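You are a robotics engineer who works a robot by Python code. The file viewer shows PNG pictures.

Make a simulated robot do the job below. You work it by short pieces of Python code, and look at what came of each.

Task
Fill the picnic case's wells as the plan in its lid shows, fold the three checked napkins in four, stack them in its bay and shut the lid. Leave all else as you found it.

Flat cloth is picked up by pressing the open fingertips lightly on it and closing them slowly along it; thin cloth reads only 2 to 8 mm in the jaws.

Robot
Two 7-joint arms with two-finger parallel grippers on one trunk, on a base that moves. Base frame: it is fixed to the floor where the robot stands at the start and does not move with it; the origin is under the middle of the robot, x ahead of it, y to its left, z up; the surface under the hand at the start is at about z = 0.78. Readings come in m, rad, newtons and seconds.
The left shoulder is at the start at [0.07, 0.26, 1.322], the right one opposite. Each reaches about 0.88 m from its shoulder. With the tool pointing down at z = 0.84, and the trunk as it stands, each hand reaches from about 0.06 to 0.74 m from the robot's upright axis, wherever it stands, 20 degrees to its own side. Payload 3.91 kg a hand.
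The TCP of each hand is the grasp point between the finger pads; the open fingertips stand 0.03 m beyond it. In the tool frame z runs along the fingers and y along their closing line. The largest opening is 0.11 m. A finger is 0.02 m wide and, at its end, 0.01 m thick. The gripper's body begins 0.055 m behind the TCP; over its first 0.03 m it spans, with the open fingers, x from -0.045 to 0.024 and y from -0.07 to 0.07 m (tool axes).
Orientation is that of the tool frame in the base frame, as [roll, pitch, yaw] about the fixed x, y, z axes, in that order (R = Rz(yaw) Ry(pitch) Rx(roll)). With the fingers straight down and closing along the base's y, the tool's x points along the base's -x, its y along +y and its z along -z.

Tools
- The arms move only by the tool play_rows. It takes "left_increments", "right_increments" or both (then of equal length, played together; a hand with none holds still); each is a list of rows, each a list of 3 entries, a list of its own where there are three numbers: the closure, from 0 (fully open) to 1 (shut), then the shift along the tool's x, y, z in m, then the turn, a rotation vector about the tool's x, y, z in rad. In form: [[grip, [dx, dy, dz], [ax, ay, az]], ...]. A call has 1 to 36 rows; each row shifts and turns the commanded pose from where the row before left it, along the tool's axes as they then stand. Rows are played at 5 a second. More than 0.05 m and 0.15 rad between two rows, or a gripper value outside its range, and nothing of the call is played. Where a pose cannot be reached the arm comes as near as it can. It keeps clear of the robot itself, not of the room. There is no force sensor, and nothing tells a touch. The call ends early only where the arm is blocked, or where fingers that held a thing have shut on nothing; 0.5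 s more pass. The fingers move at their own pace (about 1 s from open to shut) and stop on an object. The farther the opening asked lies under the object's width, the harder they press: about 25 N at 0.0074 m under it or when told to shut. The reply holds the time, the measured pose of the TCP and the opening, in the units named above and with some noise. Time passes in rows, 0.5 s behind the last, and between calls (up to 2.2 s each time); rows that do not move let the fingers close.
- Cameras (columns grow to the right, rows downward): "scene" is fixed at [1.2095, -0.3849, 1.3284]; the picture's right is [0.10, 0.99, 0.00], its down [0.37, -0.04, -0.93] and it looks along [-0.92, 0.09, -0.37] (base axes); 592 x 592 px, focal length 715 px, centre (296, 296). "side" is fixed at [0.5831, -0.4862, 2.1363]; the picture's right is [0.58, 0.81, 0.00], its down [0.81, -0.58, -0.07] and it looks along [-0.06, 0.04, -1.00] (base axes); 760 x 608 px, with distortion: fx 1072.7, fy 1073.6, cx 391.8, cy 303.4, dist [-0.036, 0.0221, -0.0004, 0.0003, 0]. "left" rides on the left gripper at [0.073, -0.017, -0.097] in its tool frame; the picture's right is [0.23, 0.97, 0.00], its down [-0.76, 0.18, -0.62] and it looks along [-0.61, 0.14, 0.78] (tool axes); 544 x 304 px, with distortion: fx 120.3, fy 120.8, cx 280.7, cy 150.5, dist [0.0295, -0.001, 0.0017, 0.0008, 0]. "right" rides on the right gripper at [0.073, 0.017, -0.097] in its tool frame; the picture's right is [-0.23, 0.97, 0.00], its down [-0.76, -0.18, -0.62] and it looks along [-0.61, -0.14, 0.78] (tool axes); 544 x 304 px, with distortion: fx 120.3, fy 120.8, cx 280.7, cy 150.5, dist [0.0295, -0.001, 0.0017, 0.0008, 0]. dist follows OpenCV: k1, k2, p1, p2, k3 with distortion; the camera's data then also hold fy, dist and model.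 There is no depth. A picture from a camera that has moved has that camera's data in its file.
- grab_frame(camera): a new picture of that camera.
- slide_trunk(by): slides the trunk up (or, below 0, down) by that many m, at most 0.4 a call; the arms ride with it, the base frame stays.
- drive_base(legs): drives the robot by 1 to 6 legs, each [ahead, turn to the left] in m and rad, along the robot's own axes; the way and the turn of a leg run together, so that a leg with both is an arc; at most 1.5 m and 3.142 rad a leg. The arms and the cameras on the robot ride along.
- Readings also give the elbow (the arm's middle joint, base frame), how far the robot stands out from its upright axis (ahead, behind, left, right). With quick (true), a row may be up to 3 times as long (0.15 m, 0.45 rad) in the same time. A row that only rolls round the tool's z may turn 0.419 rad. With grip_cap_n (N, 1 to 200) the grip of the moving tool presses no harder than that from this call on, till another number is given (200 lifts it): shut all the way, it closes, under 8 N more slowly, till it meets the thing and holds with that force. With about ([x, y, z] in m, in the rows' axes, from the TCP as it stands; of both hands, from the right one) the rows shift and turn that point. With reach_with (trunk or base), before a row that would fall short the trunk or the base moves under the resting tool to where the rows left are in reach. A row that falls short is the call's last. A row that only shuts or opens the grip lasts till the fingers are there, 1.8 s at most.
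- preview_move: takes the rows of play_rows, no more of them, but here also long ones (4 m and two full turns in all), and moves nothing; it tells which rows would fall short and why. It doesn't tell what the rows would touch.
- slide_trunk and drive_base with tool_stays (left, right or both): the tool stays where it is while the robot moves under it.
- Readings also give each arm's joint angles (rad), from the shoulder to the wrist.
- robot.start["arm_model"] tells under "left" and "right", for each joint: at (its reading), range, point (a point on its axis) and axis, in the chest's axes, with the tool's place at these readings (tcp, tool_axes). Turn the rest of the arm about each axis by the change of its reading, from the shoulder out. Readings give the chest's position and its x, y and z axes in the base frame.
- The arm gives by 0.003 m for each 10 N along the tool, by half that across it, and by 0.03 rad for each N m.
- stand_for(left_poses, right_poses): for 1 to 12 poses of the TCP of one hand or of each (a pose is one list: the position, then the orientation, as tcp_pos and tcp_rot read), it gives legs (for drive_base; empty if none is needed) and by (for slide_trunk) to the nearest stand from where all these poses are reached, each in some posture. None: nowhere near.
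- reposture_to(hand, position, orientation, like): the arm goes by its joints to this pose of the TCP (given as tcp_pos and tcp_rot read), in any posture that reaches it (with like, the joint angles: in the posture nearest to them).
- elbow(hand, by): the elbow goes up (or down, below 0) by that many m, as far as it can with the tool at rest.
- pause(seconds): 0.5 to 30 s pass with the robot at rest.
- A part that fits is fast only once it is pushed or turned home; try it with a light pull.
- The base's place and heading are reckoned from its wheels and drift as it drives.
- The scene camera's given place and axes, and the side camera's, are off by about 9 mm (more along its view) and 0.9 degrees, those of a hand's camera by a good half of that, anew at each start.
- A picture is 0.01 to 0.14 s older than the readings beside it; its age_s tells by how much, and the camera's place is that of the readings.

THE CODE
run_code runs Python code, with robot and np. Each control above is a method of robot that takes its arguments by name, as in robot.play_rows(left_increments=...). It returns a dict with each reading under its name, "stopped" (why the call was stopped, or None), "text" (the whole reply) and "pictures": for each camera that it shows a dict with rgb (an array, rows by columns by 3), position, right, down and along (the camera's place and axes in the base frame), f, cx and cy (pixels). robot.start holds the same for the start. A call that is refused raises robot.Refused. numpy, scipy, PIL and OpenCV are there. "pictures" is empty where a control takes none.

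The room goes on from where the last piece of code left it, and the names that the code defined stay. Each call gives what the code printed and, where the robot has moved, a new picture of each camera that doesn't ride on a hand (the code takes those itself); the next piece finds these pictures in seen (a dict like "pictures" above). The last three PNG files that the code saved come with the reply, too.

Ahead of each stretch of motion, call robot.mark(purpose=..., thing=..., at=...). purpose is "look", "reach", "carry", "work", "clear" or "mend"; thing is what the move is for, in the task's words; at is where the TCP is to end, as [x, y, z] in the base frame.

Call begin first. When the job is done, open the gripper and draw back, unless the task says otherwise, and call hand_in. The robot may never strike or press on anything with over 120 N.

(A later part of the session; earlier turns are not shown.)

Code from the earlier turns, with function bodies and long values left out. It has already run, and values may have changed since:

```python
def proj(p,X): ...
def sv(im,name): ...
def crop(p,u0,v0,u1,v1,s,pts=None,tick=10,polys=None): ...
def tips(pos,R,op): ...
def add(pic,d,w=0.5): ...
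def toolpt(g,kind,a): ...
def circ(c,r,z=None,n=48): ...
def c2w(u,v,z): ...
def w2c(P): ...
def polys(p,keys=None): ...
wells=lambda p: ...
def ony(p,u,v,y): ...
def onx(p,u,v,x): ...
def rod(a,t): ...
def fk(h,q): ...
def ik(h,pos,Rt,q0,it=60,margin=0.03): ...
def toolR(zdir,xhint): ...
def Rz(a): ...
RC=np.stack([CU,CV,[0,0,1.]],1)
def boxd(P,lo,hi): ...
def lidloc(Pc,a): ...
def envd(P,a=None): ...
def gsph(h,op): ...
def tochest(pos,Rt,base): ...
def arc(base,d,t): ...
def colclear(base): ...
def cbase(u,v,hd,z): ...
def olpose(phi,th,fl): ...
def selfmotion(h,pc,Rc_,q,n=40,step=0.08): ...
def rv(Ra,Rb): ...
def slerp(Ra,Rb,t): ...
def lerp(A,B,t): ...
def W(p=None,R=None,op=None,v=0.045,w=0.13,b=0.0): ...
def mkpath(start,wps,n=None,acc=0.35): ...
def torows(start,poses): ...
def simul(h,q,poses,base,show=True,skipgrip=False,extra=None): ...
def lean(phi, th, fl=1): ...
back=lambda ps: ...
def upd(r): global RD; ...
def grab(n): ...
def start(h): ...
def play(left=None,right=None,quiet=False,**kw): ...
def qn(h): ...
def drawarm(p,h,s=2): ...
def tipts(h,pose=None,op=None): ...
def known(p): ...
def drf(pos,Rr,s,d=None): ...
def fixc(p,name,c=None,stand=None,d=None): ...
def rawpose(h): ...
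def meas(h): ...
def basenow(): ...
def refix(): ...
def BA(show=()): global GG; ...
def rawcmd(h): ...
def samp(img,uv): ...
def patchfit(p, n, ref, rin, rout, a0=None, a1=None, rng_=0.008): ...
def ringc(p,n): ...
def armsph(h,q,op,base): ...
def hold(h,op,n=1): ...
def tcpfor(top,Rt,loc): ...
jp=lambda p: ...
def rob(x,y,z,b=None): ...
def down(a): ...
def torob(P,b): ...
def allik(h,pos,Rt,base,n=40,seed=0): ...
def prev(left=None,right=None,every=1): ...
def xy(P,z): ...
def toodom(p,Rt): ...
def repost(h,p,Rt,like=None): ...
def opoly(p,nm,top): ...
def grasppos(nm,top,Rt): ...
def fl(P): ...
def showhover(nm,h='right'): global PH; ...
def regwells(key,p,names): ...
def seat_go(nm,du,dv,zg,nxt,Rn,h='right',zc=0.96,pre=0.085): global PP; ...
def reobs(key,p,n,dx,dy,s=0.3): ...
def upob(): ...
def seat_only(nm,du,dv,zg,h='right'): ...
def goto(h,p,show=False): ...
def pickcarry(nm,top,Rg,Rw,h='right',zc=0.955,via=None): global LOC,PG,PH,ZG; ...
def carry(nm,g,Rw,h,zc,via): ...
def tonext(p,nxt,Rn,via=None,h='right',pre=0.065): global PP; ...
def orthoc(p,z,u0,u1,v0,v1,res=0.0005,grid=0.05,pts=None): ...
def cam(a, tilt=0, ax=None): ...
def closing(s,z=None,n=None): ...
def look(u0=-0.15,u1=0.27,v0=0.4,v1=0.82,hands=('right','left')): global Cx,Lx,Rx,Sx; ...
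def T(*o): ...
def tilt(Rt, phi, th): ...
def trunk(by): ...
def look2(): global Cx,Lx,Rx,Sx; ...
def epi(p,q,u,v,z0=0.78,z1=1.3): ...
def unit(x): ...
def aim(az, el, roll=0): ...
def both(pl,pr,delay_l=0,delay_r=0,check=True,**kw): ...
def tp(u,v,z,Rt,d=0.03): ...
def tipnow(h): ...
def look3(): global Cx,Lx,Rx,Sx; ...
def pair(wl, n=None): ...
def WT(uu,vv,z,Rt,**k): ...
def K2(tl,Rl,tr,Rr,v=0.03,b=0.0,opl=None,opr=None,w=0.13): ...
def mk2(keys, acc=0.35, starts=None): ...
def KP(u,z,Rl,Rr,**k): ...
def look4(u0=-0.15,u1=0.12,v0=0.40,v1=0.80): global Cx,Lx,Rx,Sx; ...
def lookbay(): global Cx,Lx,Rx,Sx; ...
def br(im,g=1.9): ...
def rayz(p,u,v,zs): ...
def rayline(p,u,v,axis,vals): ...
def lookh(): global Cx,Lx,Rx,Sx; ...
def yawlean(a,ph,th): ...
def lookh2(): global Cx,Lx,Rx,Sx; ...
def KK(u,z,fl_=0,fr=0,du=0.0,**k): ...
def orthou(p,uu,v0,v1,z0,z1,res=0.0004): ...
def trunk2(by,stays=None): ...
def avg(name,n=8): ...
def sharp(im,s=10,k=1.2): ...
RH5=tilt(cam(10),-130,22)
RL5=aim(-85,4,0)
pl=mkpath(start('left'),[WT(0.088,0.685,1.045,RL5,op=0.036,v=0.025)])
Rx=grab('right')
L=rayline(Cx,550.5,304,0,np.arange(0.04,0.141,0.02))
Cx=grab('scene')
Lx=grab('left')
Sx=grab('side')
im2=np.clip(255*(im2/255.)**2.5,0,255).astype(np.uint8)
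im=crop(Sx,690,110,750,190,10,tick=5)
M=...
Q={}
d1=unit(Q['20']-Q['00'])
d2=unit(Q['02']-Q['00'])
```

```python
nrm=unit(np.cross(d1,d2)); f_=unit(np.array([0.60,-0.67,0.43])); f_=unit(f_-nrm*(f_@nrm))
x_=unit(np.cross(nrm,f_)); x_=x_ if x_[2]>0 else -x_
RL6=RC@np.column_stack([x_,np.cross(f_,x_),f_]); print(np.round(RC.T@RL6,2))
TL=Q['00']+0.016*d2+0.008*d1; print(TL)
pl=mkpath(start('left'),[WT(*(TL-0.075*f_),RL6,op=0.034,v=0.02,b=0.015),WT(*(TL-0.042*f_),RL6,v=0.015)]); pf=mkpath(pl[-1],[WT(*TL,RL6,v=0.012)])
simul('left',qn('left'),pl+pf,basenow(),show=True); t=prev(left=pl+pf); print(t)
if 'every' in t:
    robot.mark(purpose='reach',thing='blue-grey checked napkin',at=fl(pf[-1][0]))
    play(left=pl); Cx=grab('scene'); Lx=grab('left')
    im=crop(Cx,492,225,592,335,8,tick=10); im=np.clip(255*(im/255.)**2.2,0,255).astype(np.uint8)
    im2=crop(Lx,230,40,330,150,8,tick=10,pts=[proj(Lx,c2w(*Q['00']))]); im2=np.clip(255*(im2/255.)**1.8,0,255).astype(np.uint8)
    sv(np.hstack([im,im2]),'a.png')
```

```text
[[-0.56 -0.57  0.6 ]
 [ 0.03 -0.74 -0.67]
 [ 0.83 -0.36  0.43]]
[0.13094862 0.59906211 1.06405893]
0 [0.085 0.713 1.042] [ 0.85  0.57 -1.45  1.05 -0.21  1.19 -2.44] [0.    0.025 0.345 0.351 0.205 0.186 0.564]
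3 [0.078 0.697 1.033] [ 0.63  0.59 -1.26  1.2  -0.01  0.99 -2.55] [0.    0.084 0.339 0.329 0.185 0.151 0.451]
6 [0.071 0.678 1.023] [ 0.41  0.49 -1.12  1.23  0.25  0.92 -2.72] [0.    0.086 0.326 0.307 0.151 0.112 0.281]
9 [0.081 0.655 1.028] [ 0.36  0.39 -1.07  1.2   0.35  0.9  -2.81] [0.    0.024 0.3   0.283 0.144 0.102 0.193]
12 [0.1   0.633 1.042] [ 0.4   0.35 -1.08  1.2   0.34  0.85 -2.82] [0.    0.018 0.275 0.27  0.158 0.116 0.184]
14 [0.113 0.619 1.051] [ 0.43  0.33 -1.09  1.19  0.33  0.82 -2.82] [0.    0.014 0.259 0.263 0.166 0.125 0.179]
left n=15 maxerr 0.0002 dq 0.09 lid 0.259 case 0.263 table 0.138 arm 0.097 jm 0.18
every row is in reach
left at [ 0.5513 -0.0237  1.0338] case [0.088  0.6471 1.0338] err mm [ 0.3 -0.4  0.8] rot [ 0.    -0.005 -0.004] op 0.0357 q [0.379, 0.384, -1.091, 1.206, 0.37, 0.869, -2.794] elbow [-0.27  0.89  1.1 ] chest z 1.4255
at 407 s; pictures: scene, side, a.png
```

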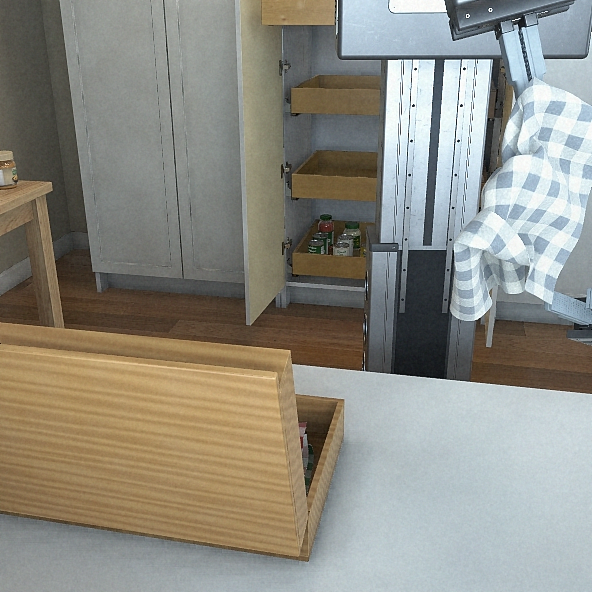

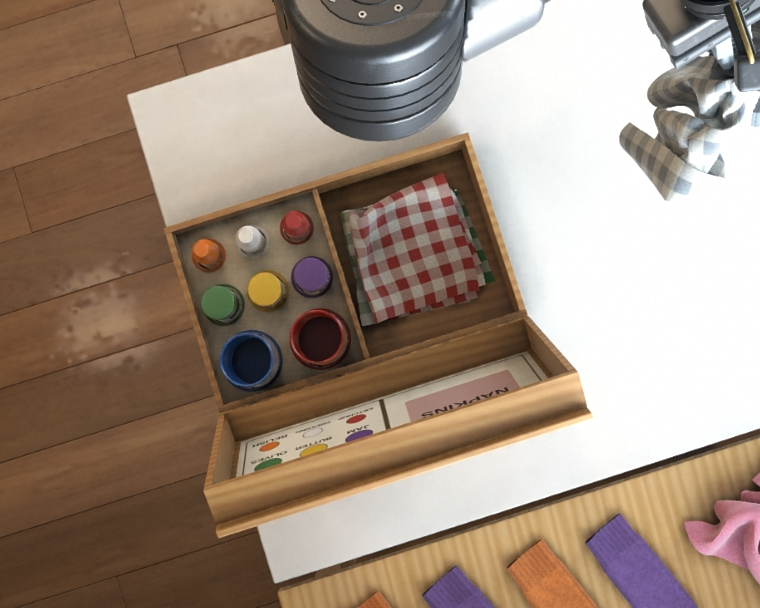

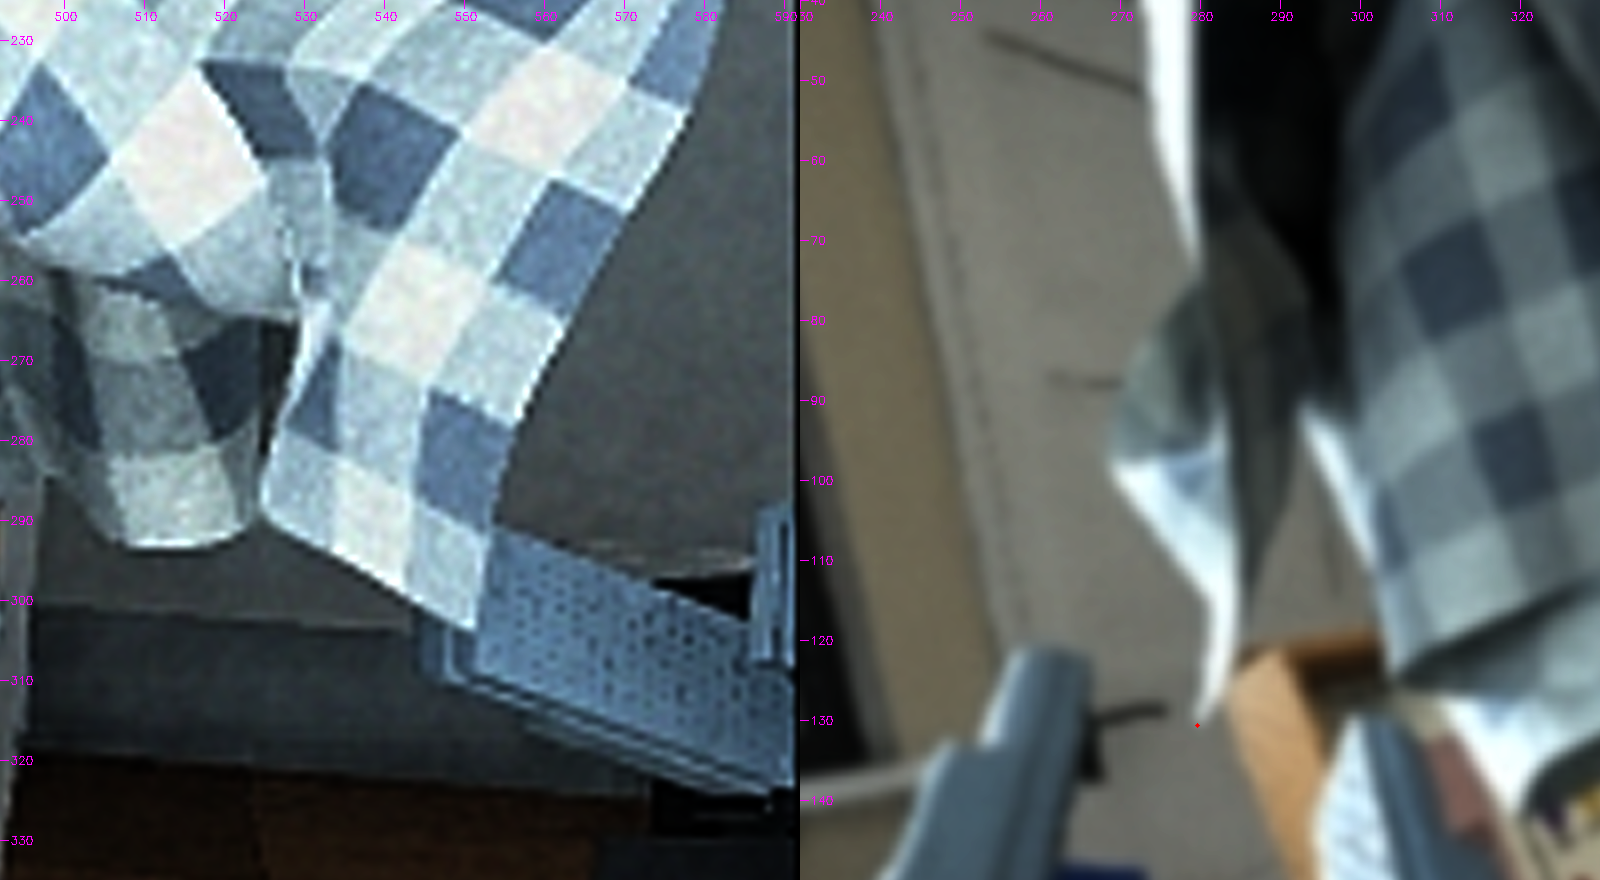

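```python
pf=mkpath(start('left'),[WT(*TL,RL6,v=0.014)])
pf+=[(pf[-1][0],RL6,o) for o in (0.02,0.0,0.0)]
play(left=pf); Cx=grab('scene'); Lx=grab('left')
im=crop(Cx,492,225,592,335,8,tick=10); im=np.clip(255*(im/255.)**2.2,0,255).astype(np.uint8)
im2=crop(Lx,230,40,330,150,8,tick=10); im2=np.clip(255*(im2/255.)**1.3,0,255).astype(np.uint8)
sv(np.hstack([im,im2]),'a.png'); sv(crop(Lx,150,0,500,220,4,tick=20),'b.png')
```

```text
left at [ 0.5664 -0.0586  1.0513] case [0.1131 0.6187 1.0513] err mm [ 0.1 -0.6  0.2] rot [-0.001 -0.     0.002] op 0.0017 q [0.433, 0.328, -1.108, 1.19, 0.358, 0.813, -2.806] elbow [-0.25  0.87  1.1 ] chest z 1.4255
at 410 s; pictures: scene, side, a.png, b.png
```

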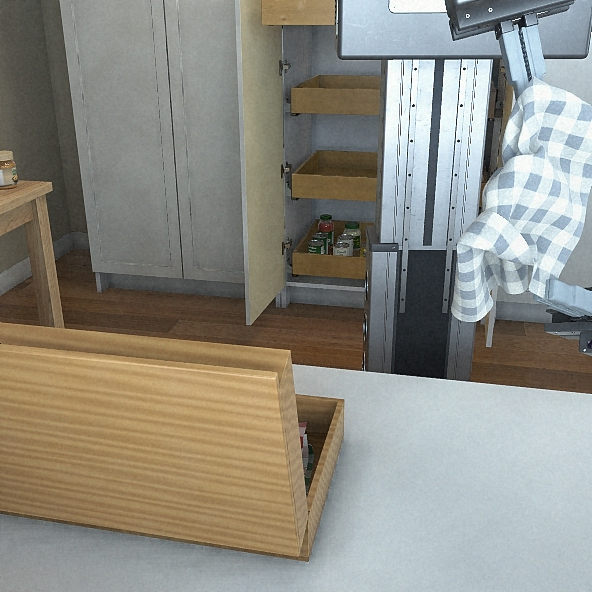

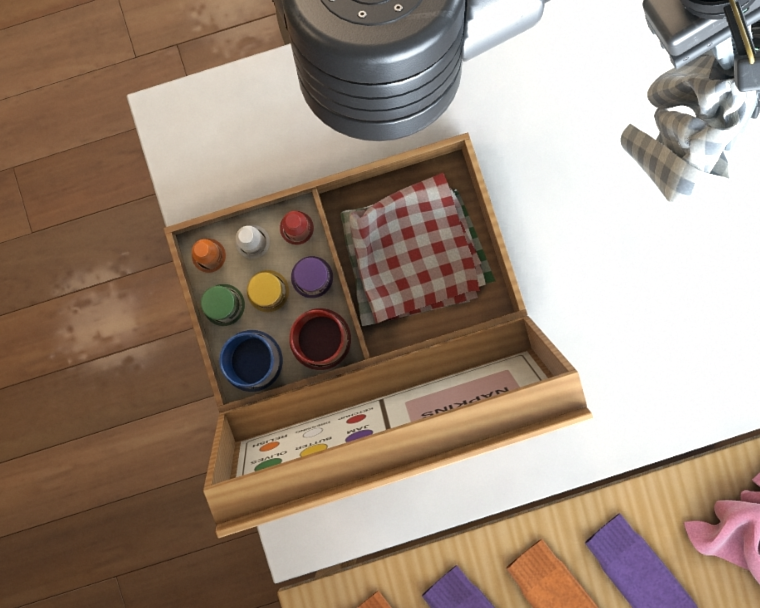

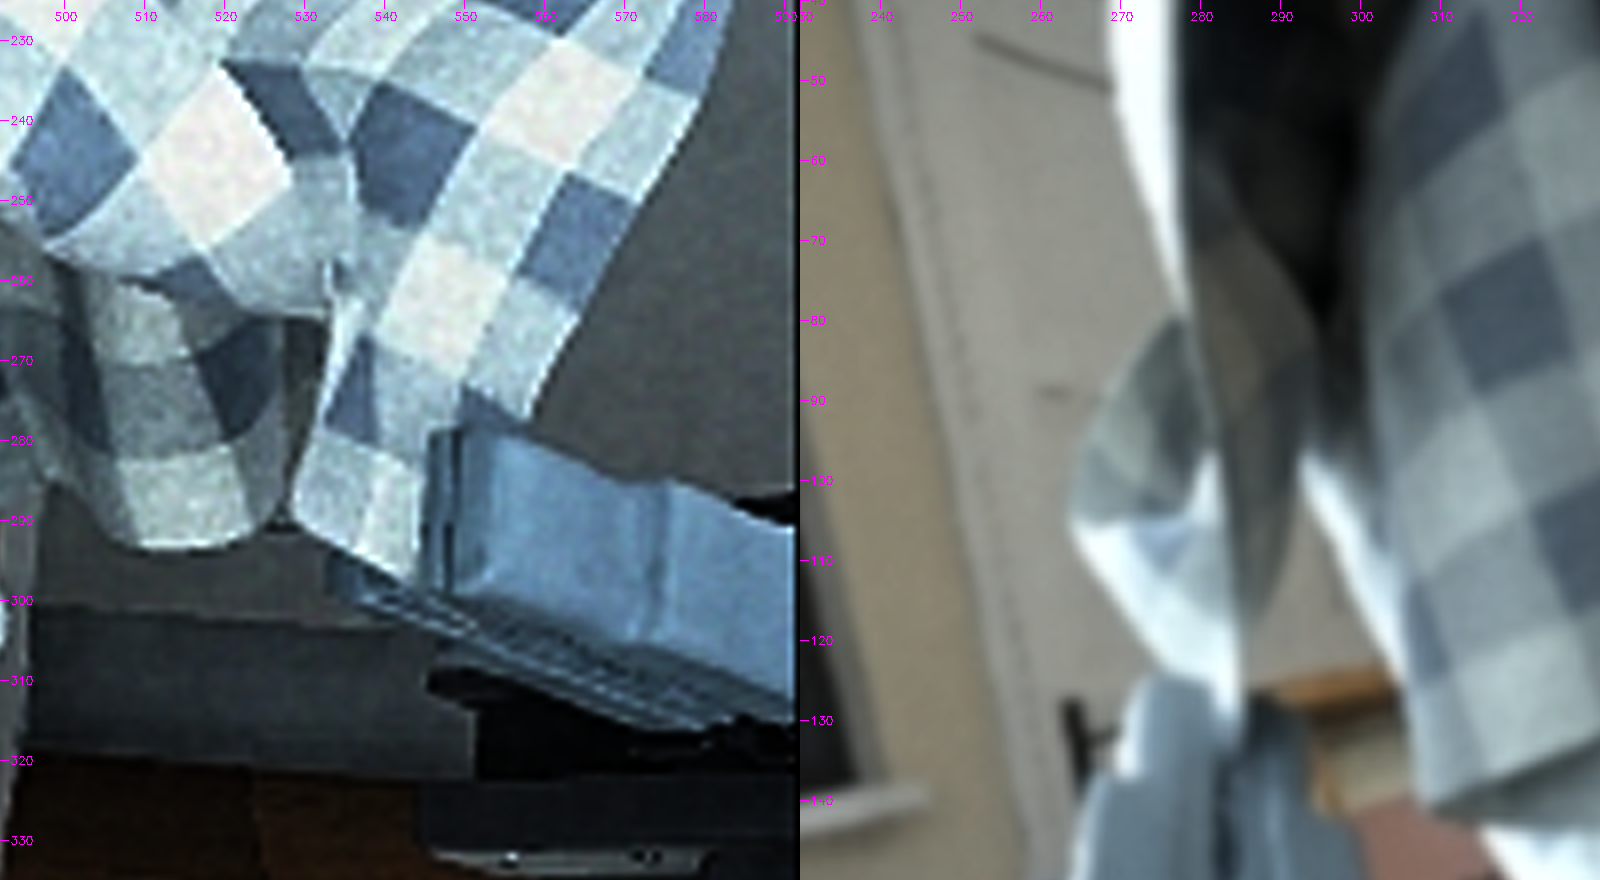

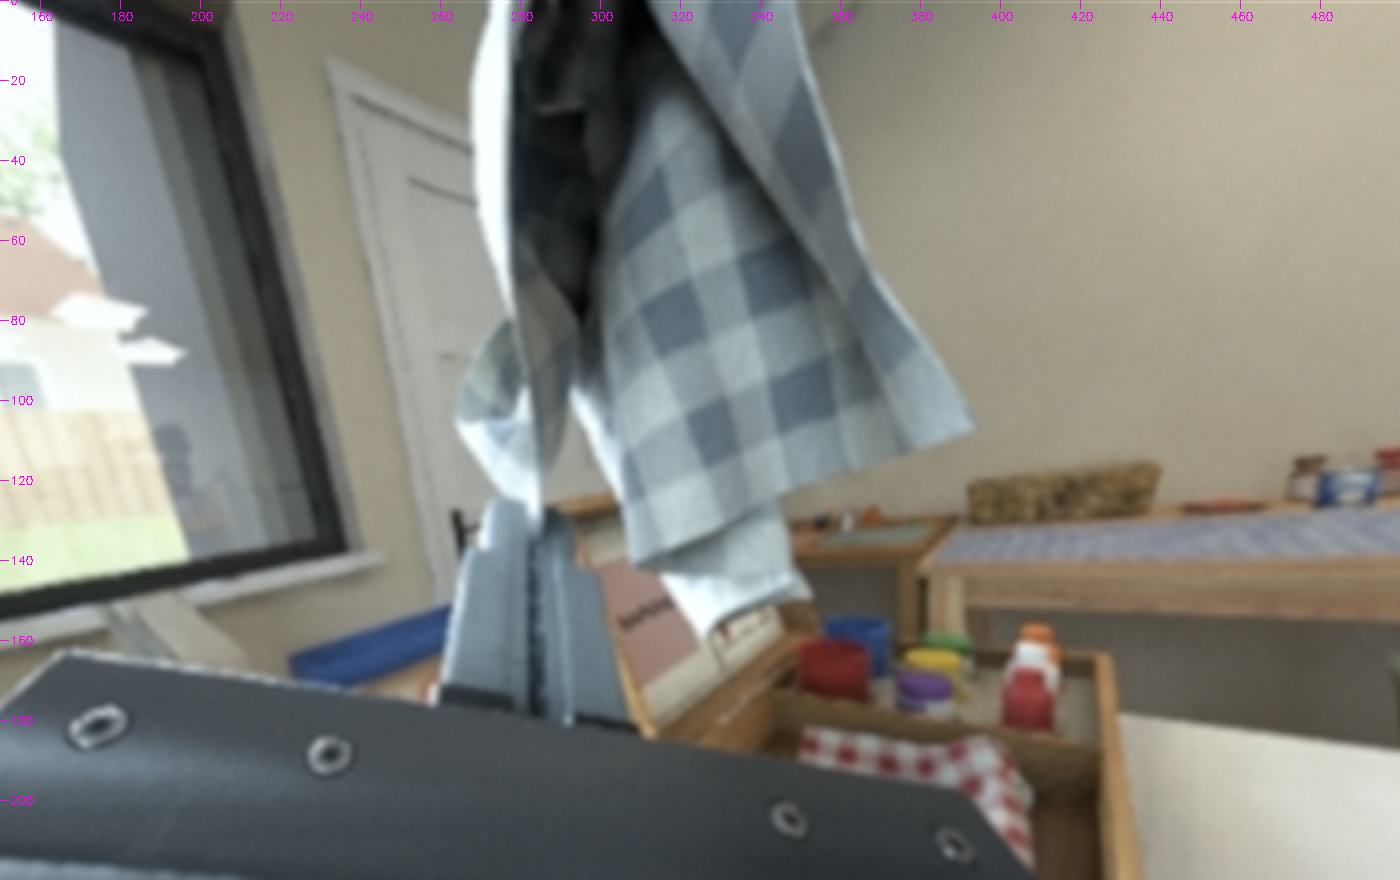

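```python
RLh=tilt(cam(-90),110,35); RRr=tilt(cam(25),-110,30)
pl,pr=mk2([K2((0.11,0.68,1.12),slerp(RL6,RLh,0.5),(0.08,0.53,1.19),slerp(RH5,RRr,0.5),v=0.03,b=0.04),K2((0.085,0.655,1.225),RLh,(0.075,0.525,1.115),RRr,v=0.03)])
print(np.round([np.linalg.norm((a[0]+0.03*a[1][:,2])-(b[0]+0.03*b[1][:,2])) for a,b in zip(pl,pr)],3))
pr+=[(pr[-1][0],pr[-1][1],o) for o in (0.02,0.04)]; pl+=[pl[-1]]*2
RR4=aim(100,-25,0)
pr2=mkpath(pr[-1],[WT(0.065,0.47,1.12,slerp(RRr,RR4,0.3),op=0.04,v=0.025,b=0.03),WT(0.05,0.44,1.01,RR4,op=0.036,v=0.025)])
pl2=mkpath(pl[-1],[WT(0.08,0.61,1.23,RLh,v=0.012)],n=len(pr2))
print(np.round(simul('left',qn('left'),pl+pl2,basenow(),show=True),2),np.round(simul('right',qn('right'),pr+pr2,basenow(),show=True),2)); print(prev(left=pl+pl2,right=pr+pr2,every=2))
```

```text
[0.165 0.159 0.152 0.15  0.152 0.156 0.156 0.152 0.145 0.143 0.148 0.157 0.166 0.171]
0 [0.112 0.624 1.055] [ 0.45  0.37 -1.13  1.25  0.34  0.76 -2.81] [0.    0.056 0.269 0.273 0.176 0.135 0.195]
3 [0.103 0.663 1.089] [ 0.6   0.65 -1.23  1.6   0.13  0.4  -2.77] [0.    0.122 0.31  0.346 0.249 0.223 0.233]
6 [0.094 0.697 1.132] [ 0.86  0.84 -1.29  1.83 -0.24  0.13 -2.6 ] [0.    0.138 0.351 0.396 0.32  0.332 0.405]
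9 [0.086 0.688 1.193] [ 1.23  0.8  -1.33  1.96 -0.73 -0.01 -2.27] [0.    0.17  0.364 0.432 0.387 0.455 0.557]
12 [0.08  0.673 1.244] [ 1.53  0.64 -1.37  1.92 -1.1   0.09 -2.01] [0.    0.08  0.376 0.463 0.435 0.525 0.361]
15 [0.079 0.671 1.25 ] [ 1.55  0.62 -1.38  1.91 -1.14  0.11 -2.  ] [0.    0.    0.378 0.467 0.44  0.524 0.326]
18 [0.078 0.661 1.251] [ 1.56  0.6  -1.38  1.91 -1.14  0.1  -1.97] [0.    0.009 0.372 0.462 0.441 0.519 0.326]
21 [0.077 0.65  1.252] [ 1.56  0.57 -1.38  1.92 -1.14  0.09 -1.95] [0.    0.009 0.366 0.457 0.442 0.514 0.326]
24 [0.076 0.639 1.253] [ 1.56  0.55 -1.38  1.93 -1.14  0.07 -1.92] [0.    0.009 0.36  0.452 0.443 0.509 0.325]
27 [0.074 0.628 1.254] [ 1.56  0.52 -1.37  1.93 -1.14  0.06 -1.9 ] [0.    0.008 0.355 0.448 0.445 0.504 0.325]
28 [0.074 0.626 1.255] [ 1.56  0.52 -1.37  1.93 -1.14  0.06 -1.89] [0.    0.005 0.354 0.447 0.445 0.503 0.324]
left n=29 maxerr 0.0001 dq 0.17 lid 0.269 case 0.273 table 0.176 arm 0.135 jm 0.19
0 [0.074 0.563 1.25 ] [ 1.86  0.2  -1.69  1.97 -1.22 -0.1   0.22] [0.    0.012 0.323 0.418 0.438 0.41  0.245]
3 [0.074 0.542 1.235] [ 1.82  0.29 -1.7   2.04 -1.17 -0.16  0.14] [0.    0.034 0.305 0.396 0.423 0.389 0.292]
6 [0.073 0.521 1.214] [ 1.76  0.38 -1.72  2.1  -1.11 -0.22  0.01] [0.    0.045 0.286 0.369 0.402 0.365 0.353]
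9 [0.072 0.515 1.177] [ 1.66  0.44 -1.74  2.1  -1.03 -0.31 -0.15] [0.    0.058 0.259 0.333 0.366 0.334 0.408]
12 [0.07  0.511 1.145] [ 1.57  0.47 -1.76  2.09 -0.94 -0.36 -0.31] [0.    0.04  0.237 0.302 0.334 0.308 0.427]
15 [0.07  0.511 1.141] [ 1.56  0.48 -1.76  2.08 -0.93 -0.36 -0.33] [0.    0.    0.235 0.286 0.323 0.306 0.43 ]
18 [0.064 0.475 1.142] [ 1.49  0.68 -1.75  2.18 -0.77 -0.39 -0.72] [0.    0.203 0.227 0.277 0.325 0.303 0.332]
21 [0.059 0.442 1.115] [ 1.29  0.88 -1.74  2.15 -0.46 -0.24 -1.41] [0.    0.226 0.206 0.249 0.302 0.27  0.366]
24 [0.057 0.427 1.067] [ 1.13  0.92 -1.77  1.96 -0.25  0.08 -1.96] [0.    0.162 0.179 0.208 0.26  0.22  0.555]
27 [0.055 0.415 1.027] [ 1.07  0.87 -1.82  1.74 -0.18  0.4  -2.31] [0.    0.08  0.156 0.17  0.226 0.172 0.692]
28 [0.055 0.413 1.023] [ 1.07  0.87 -1.83  1.72 -0.17  0.44 -2.35] [0.    0.035 0.154 0.165 0.222 0.167 0.657]
right n=29 maxerr 0.0002 dq 0.23 lid 0.154 case 0.165 table 0.222 arm 0.167 jm 0.25
[ 1.56  0.52 -1.37  1.93 -1.14  0.06 -1.89] [ 1.07  0.87 -1.83  1.72 -0.17  0.44 -2.35]
every row is in reach
at 410 s; pictures: scene, side
```

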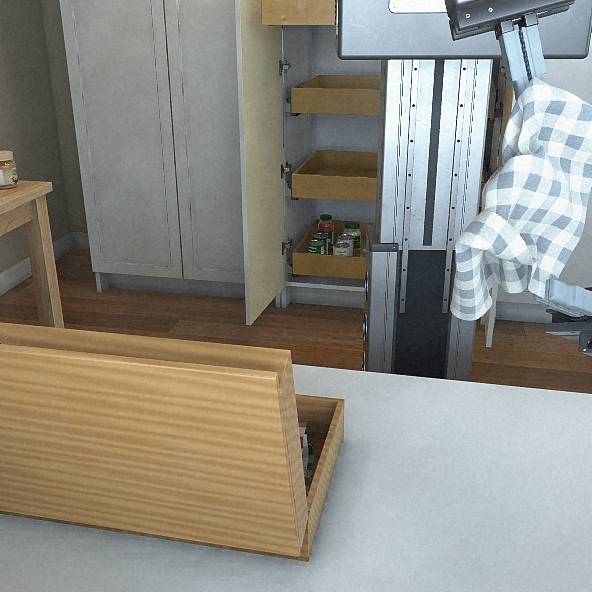

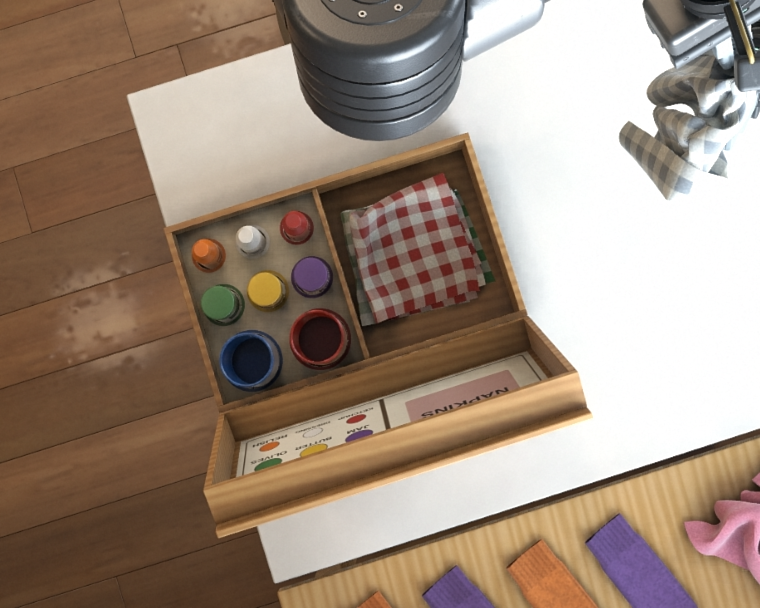

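```python
robot.mark(purpose='work',thing='blue-grey checked napkin',at=fl(pl2[-1][0]))
r=both(pl+pl2,pr+pr2)
def lookh3():
    global Sx,Cx,Lx,Rx
    Sx=grab('side'); Cx=grab('scene'); Lx=grab('left'); Rx=grab('right')
    im=crop(Cx,412,80,592,480,3,tick=20); im=np.clip(255*(im/255.)**1.8,0,255).astype(np.uint8)
    im2=crop(Sx,590,0,760,240,5,tick=10)
    sv(np.hstack([im,im2]),'a.png'); sv(crop(Rx,175,0,395,170,5,tick=10),'b.png')
lookh3()
```

```text
left n=29 maxerr 0.0001 dq 0.17 lid 0.269 case 0.273 table 0.176 arm 0.135 jm 0.19
right n=29 maxerr 0.0002 dq 0.23 lid 0.154 case 0.165 table 0.222 arm 0.167 jm 0.25
left at [ 0.5323 -0.0404  1.2555] case [0.0751 0.6253 1.2555] err mm [ 0.7 -1.1  0.9] rot [ 0.001 -0.003 -0.005] op 0.0017 q [1.576, 0.518, -1.384, 1.929, -1.136, 0.061, -1.881] elbow [-0.09  0.97  1.43] chest z 1.4247
right at [ 0.4459 -0.2363  1.024 ] case [0.0539 0.4123 1.024 ] err mm [-1.  -0.6  1.3] rot [0.002 0.002 0.001] op 0.0371 q [1.049, 0.874, -1.798, 1.723, -0.199, 0.438, -2.353] elbow [-0.02  0.01  1.29] chest z 1.4247
at 417 s; pictures: scene, side, a.png, b.png
```

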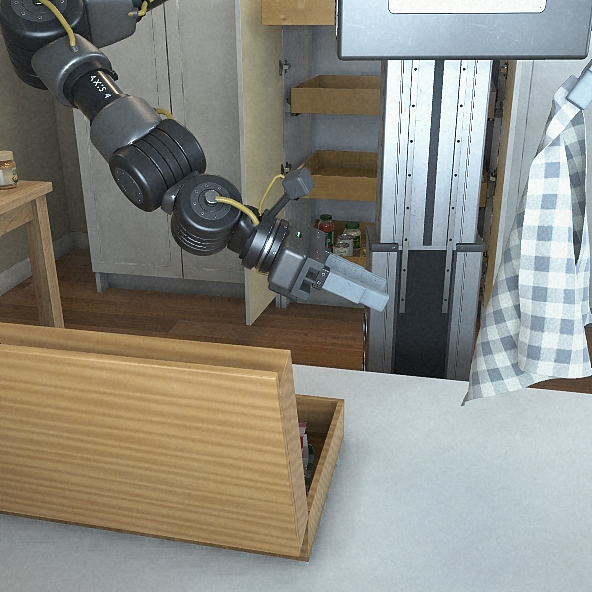

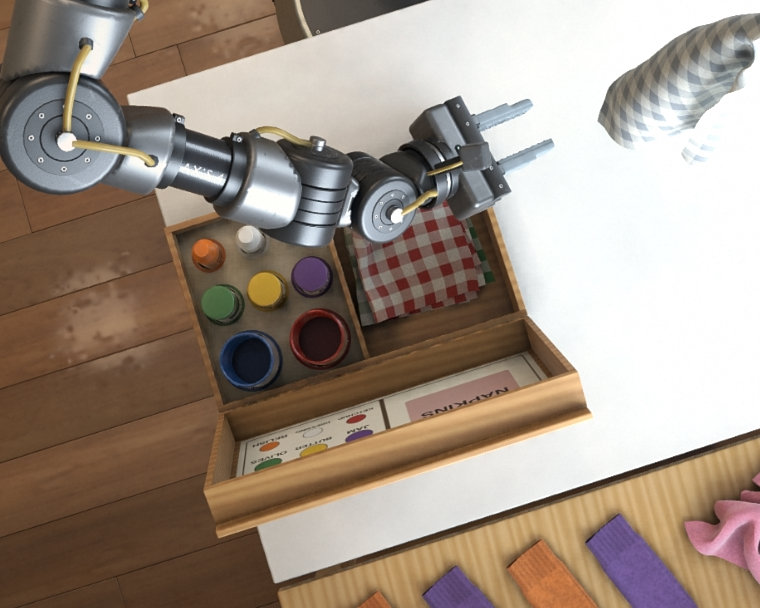

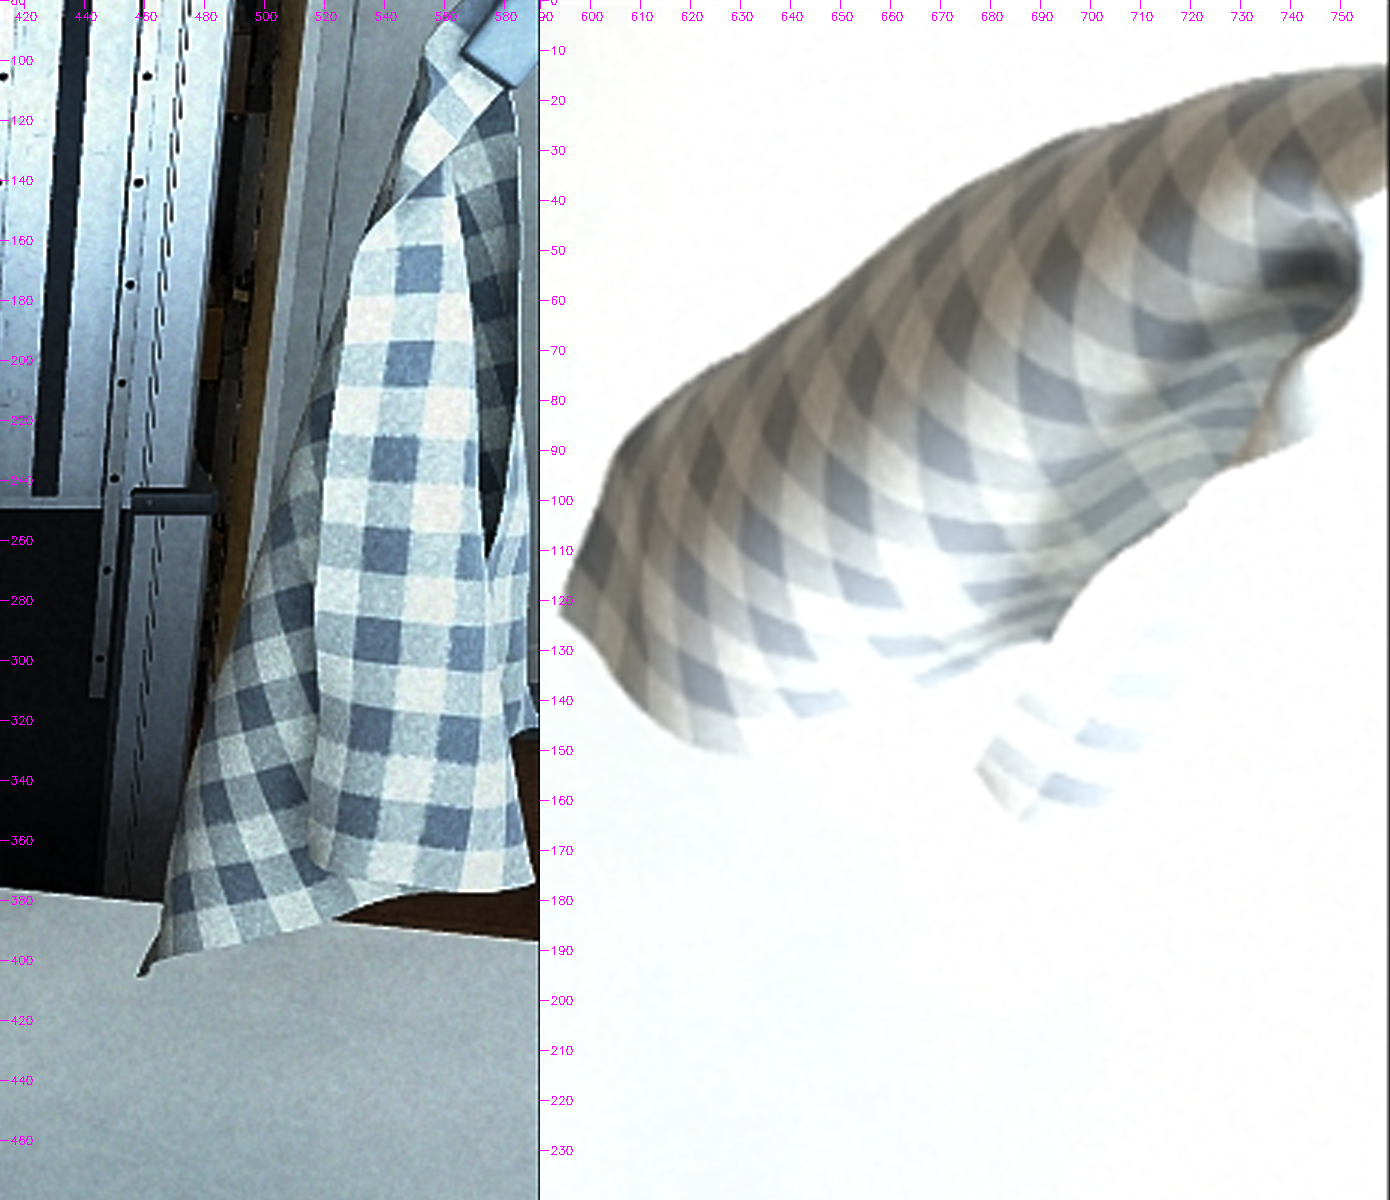

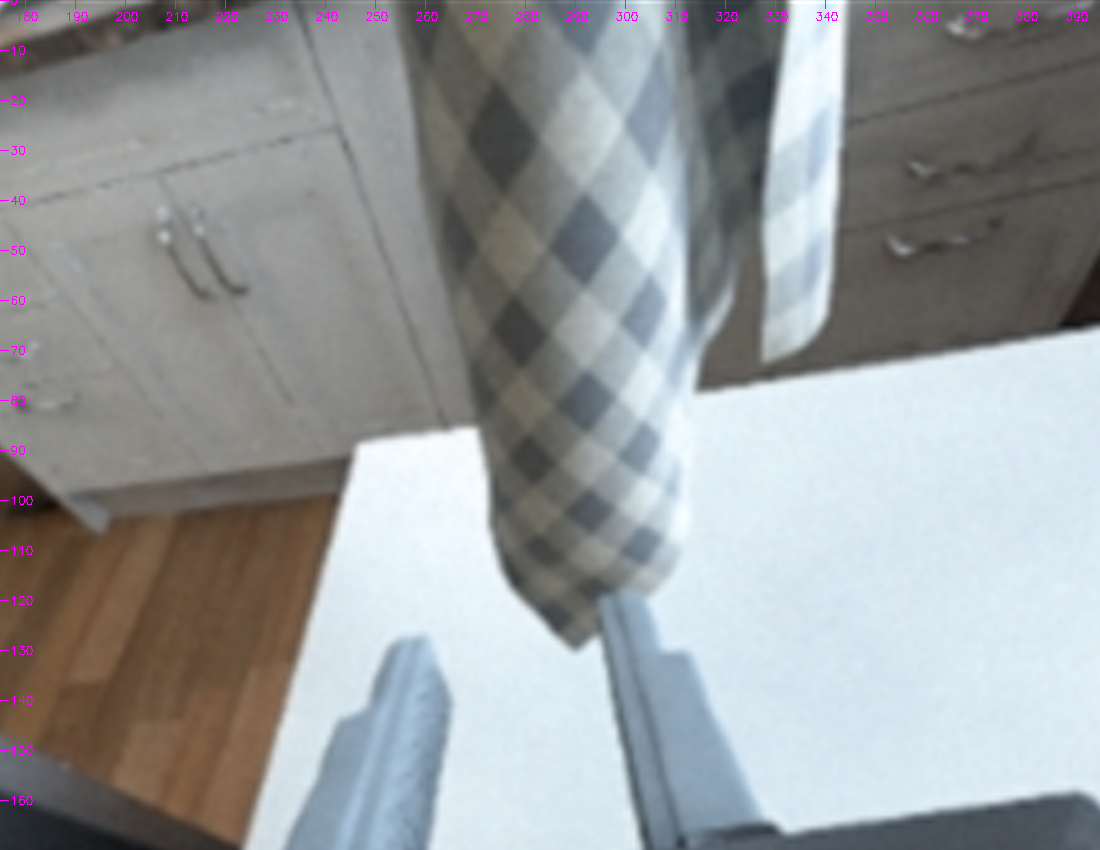

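```python
Sx=grab('side'); Cx=grab('scene'); Lx=grab('left'); Rx=grab('right')
im=crop(Cx,505,70,592,200,8,tick=10); im=np.clip(255*(im/255.)**1.8,0,255).astype(np.uint8)
im2=crop(Cx,505,270,592,400,8,tick=10); im2=np.clip(255*(im2/255.)**1.8,0,255).astype(np.uint8)
sv(np.hstack([im,im2]),'a.png'); sv(crop(Lx,185,40,345,190,7,tick=10),'b.png')
im=crop(Sx,660,10,760,190,6,tick=10); sv(np.clip(255*(im/255.)**3,0,255).astype(np.uint8),'c.png')
```

```text
at 419 s; pictures: a.png, b.png, c.png
```

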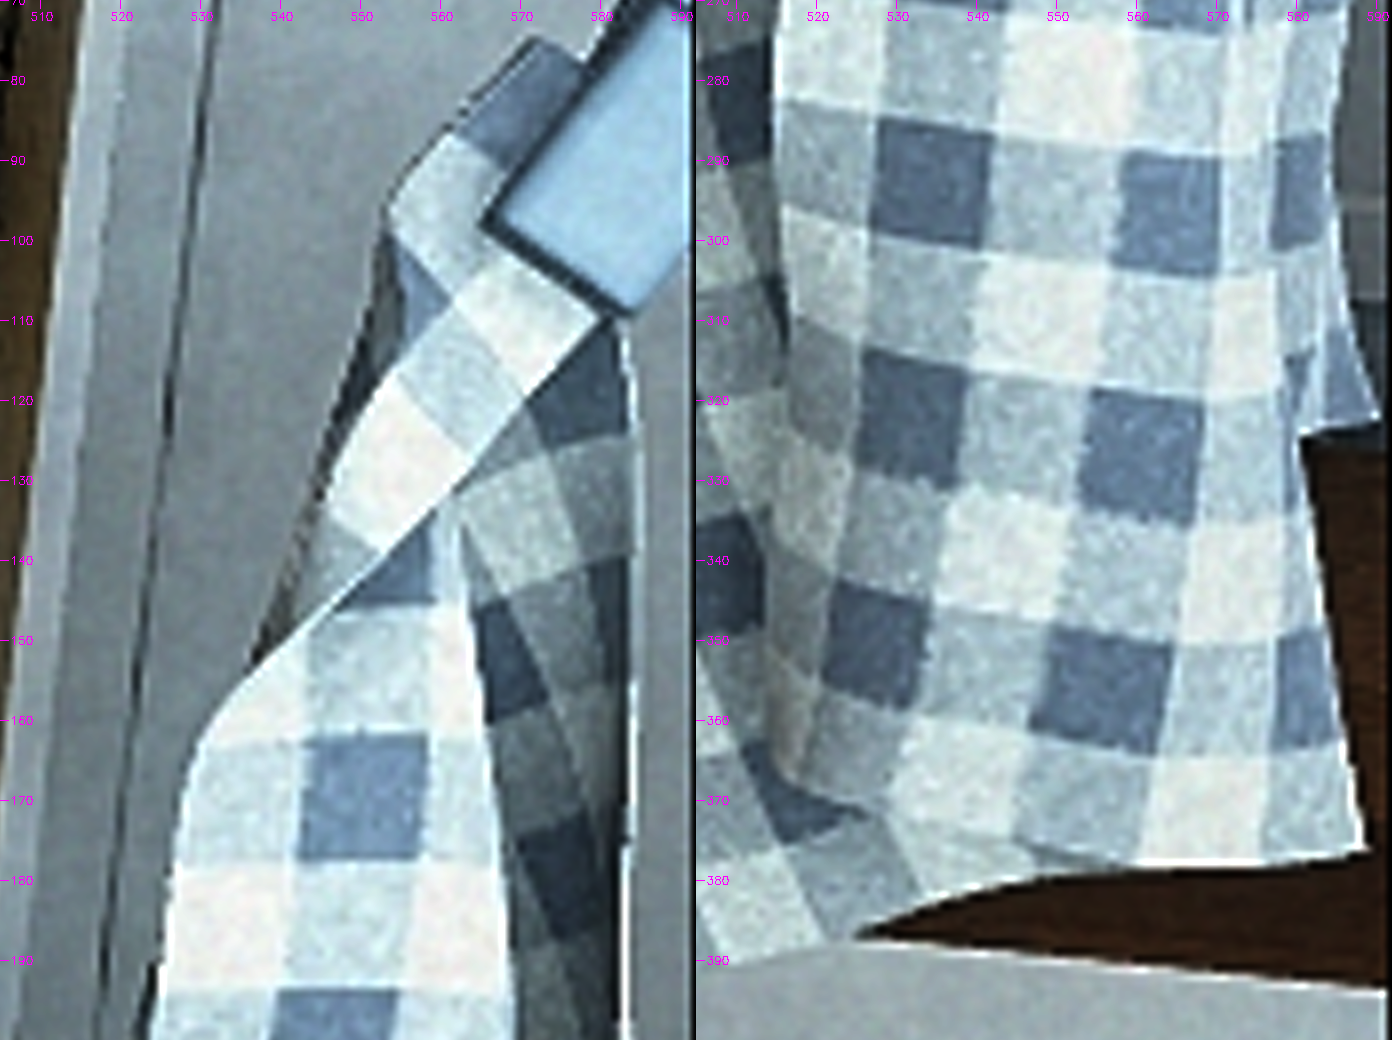

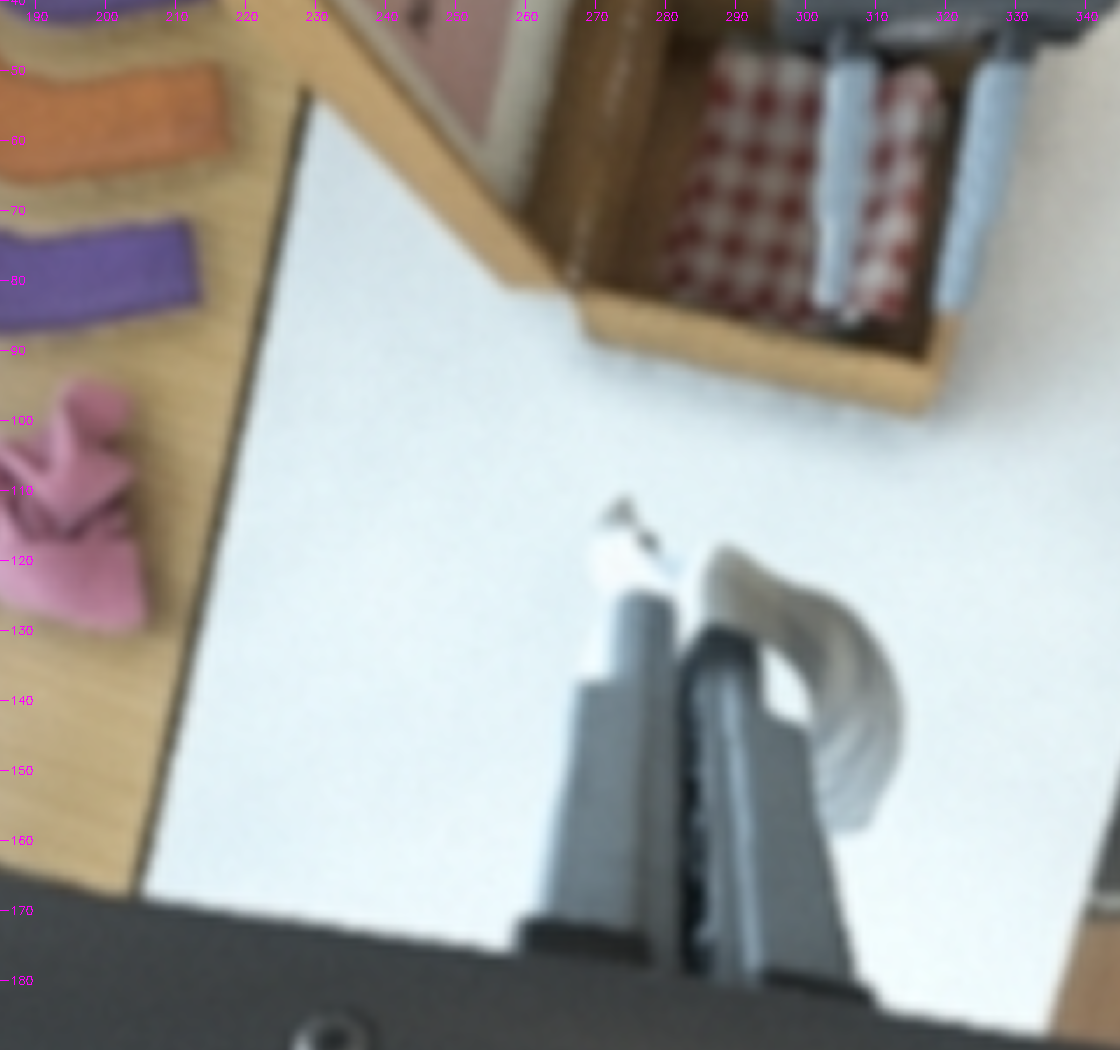

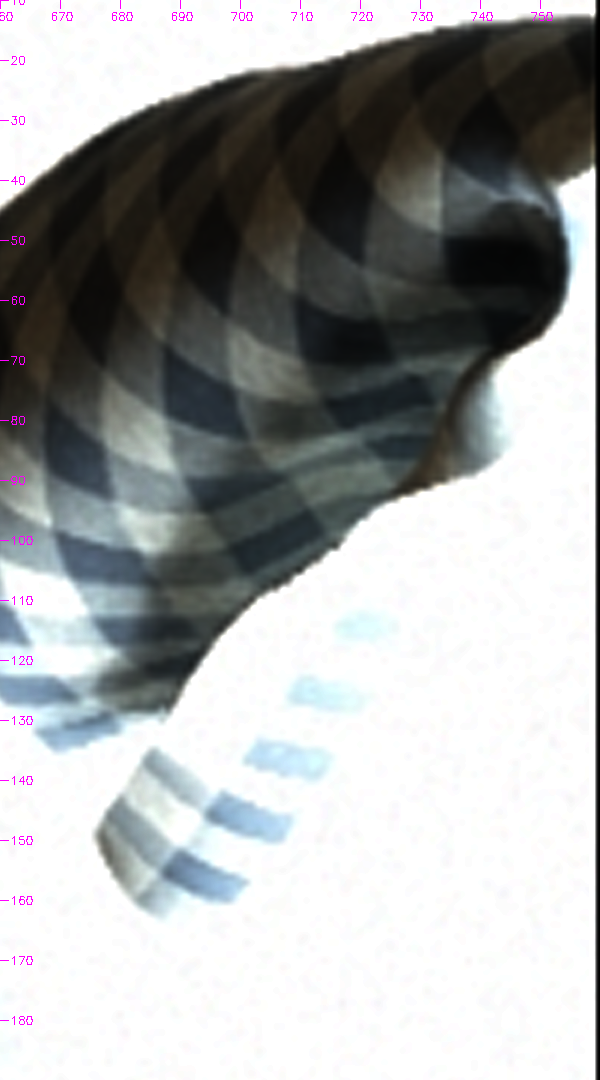

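```python
T((Cx,590.5,322.5),(Lx,303,158)); T((Cx,590.5,322.5),(Lx,309,156)); T((Cx,590.5,322.5),(Rx,321,57))
print('white'); T((Cx,516,367),(Sx,677,148)); T((Cx,516,367),(Rx,328,72)); print('low'); T((Cx,460,404),(Sx,594,123))
L=rayline(Cx,590.5,322.5,0,np.arange(-0.04,0.121,0.02)); print(np.round([w2c(x) for x in L],3))
sv(np.hstack([crop(Lx,255,95,345,185,8,tick=10,pts=proj(Lx,L)),crop(Rx,240,0,350,90,8,tick=10,pts=proj(Rx,L))]),'a.png')
```

```text
[0.0176 0.6602 0.9851] [[-8.5, -0.8], [-1.2, 2.5]]
[0.0015 0.6563 0.979 ] [[-14.8, -2.0], [-2.2, 4.4]]
[0.1043 0.6405 0.9983] [[-14.9, 20.5], [-3.0, -16.3]]
white
[0.1113 0.5848 0.968 ] [[0.0, -0.0], [-0.0, 0.0]]
[0.1209 0.5841 0.9737] [[0.5, -0.6], [0.1, 0.5]]
low
[0.0406 0.5322 0.8744] [[-1.9, 0.3], [1.8, -0.9]]
[[-0.04   0.681  0.96 ]
 [-0.02   0.677  0.969]
 [ 0.     0.673  0.977]
 [ 0.02   0.669  0.986]
 [ 0.04   0.665  0.995]
 [ 0.06   0.661  1.003]
 [ 0.08   0.656  1.012]
 [ 0.1    0.652  1.02 ]
 [ 0.12   0.648  1.029]]
at 419 s; pictures: a.png
```

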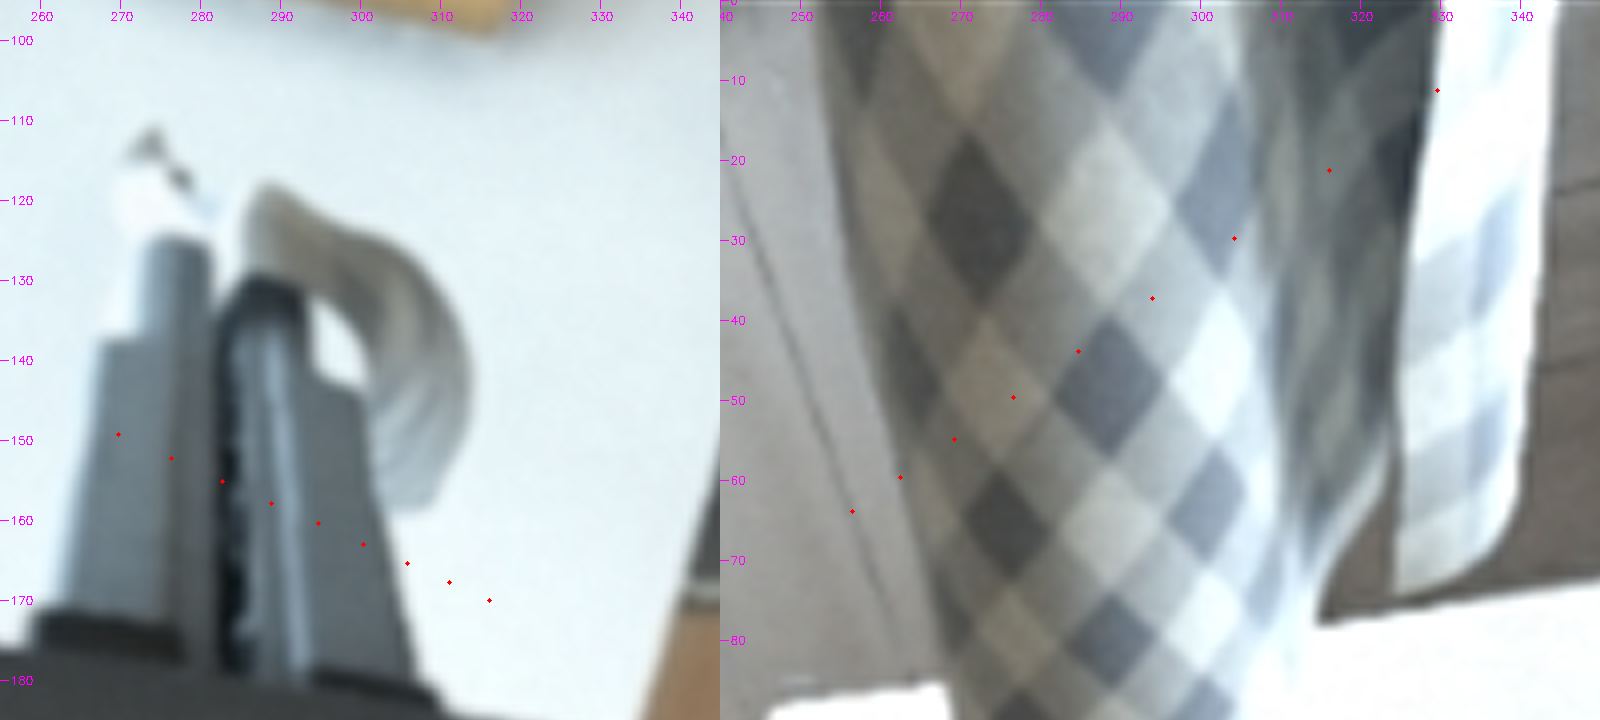

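```python
for a,ph,th,u_ in [(-15,-15,15,0.03),(-15,-15,25,0.0),(0,0,15,0.02),(15,15,10,0.03),(30,30,15,0.03)]:
    pl=mkpath(start('left'),[WT(u_,0.61,1.23,yawlean(a,ph,th),v=0.02,w=0.11)])
    print(a,ph,th,len(pl),np.round(simul('left',qn('left'),pl,basenow(),show=False),2),prev(left=pl)[:120])
```

```text
left n=16 maxerr 0.0000 dq 0.13 lid 0.354 case 0.443 table 0.445 arm 0.422 jm 0.03
-15 -15 15 16 [ 1.96 -0.01 -1.86  1.54 -1.44  0.63 -0.55] every row is in reach
left n=17 maxerr 0.0001 dq 0.13 lid 0.351 case 0.442 table 0.444 arm 0.403 jm 0.03
-15 -15 25 17 [ 1.99 -0.08 -1.97  1.5  -1.44  0.83 -0.61] every row is in reach
left n=18 maxerr 0.0002 dq 0.13 lid 0.355 case 0.444 table 0.445 arm 0.433 jm 0.03
0 0 15 18 [ 1.92  0.06 -1.79  1.6  -1.44  0.6  -0.26] every row is in reach
left n=20 maxerr 0.0002 dq 0.13 lid 0.354 case 0.445 table 0.445 arm 0.447 jm 0.03
15 15 10 20 [ 1.89  0.12 -1.71  1.67 -1.44  0.48  0.05] every row is in reach
left n=23 maxerr 0.0001 dq 0.13 lid 0.354 case 0.445 table 0.445 arm 0.447 jm 0.03
30 30 15 23 [ 1.85  0.16 -1.67  1.63 -1.44  0.52  0.25] every row is in reach
at 421 s; pictures: scene, side
```

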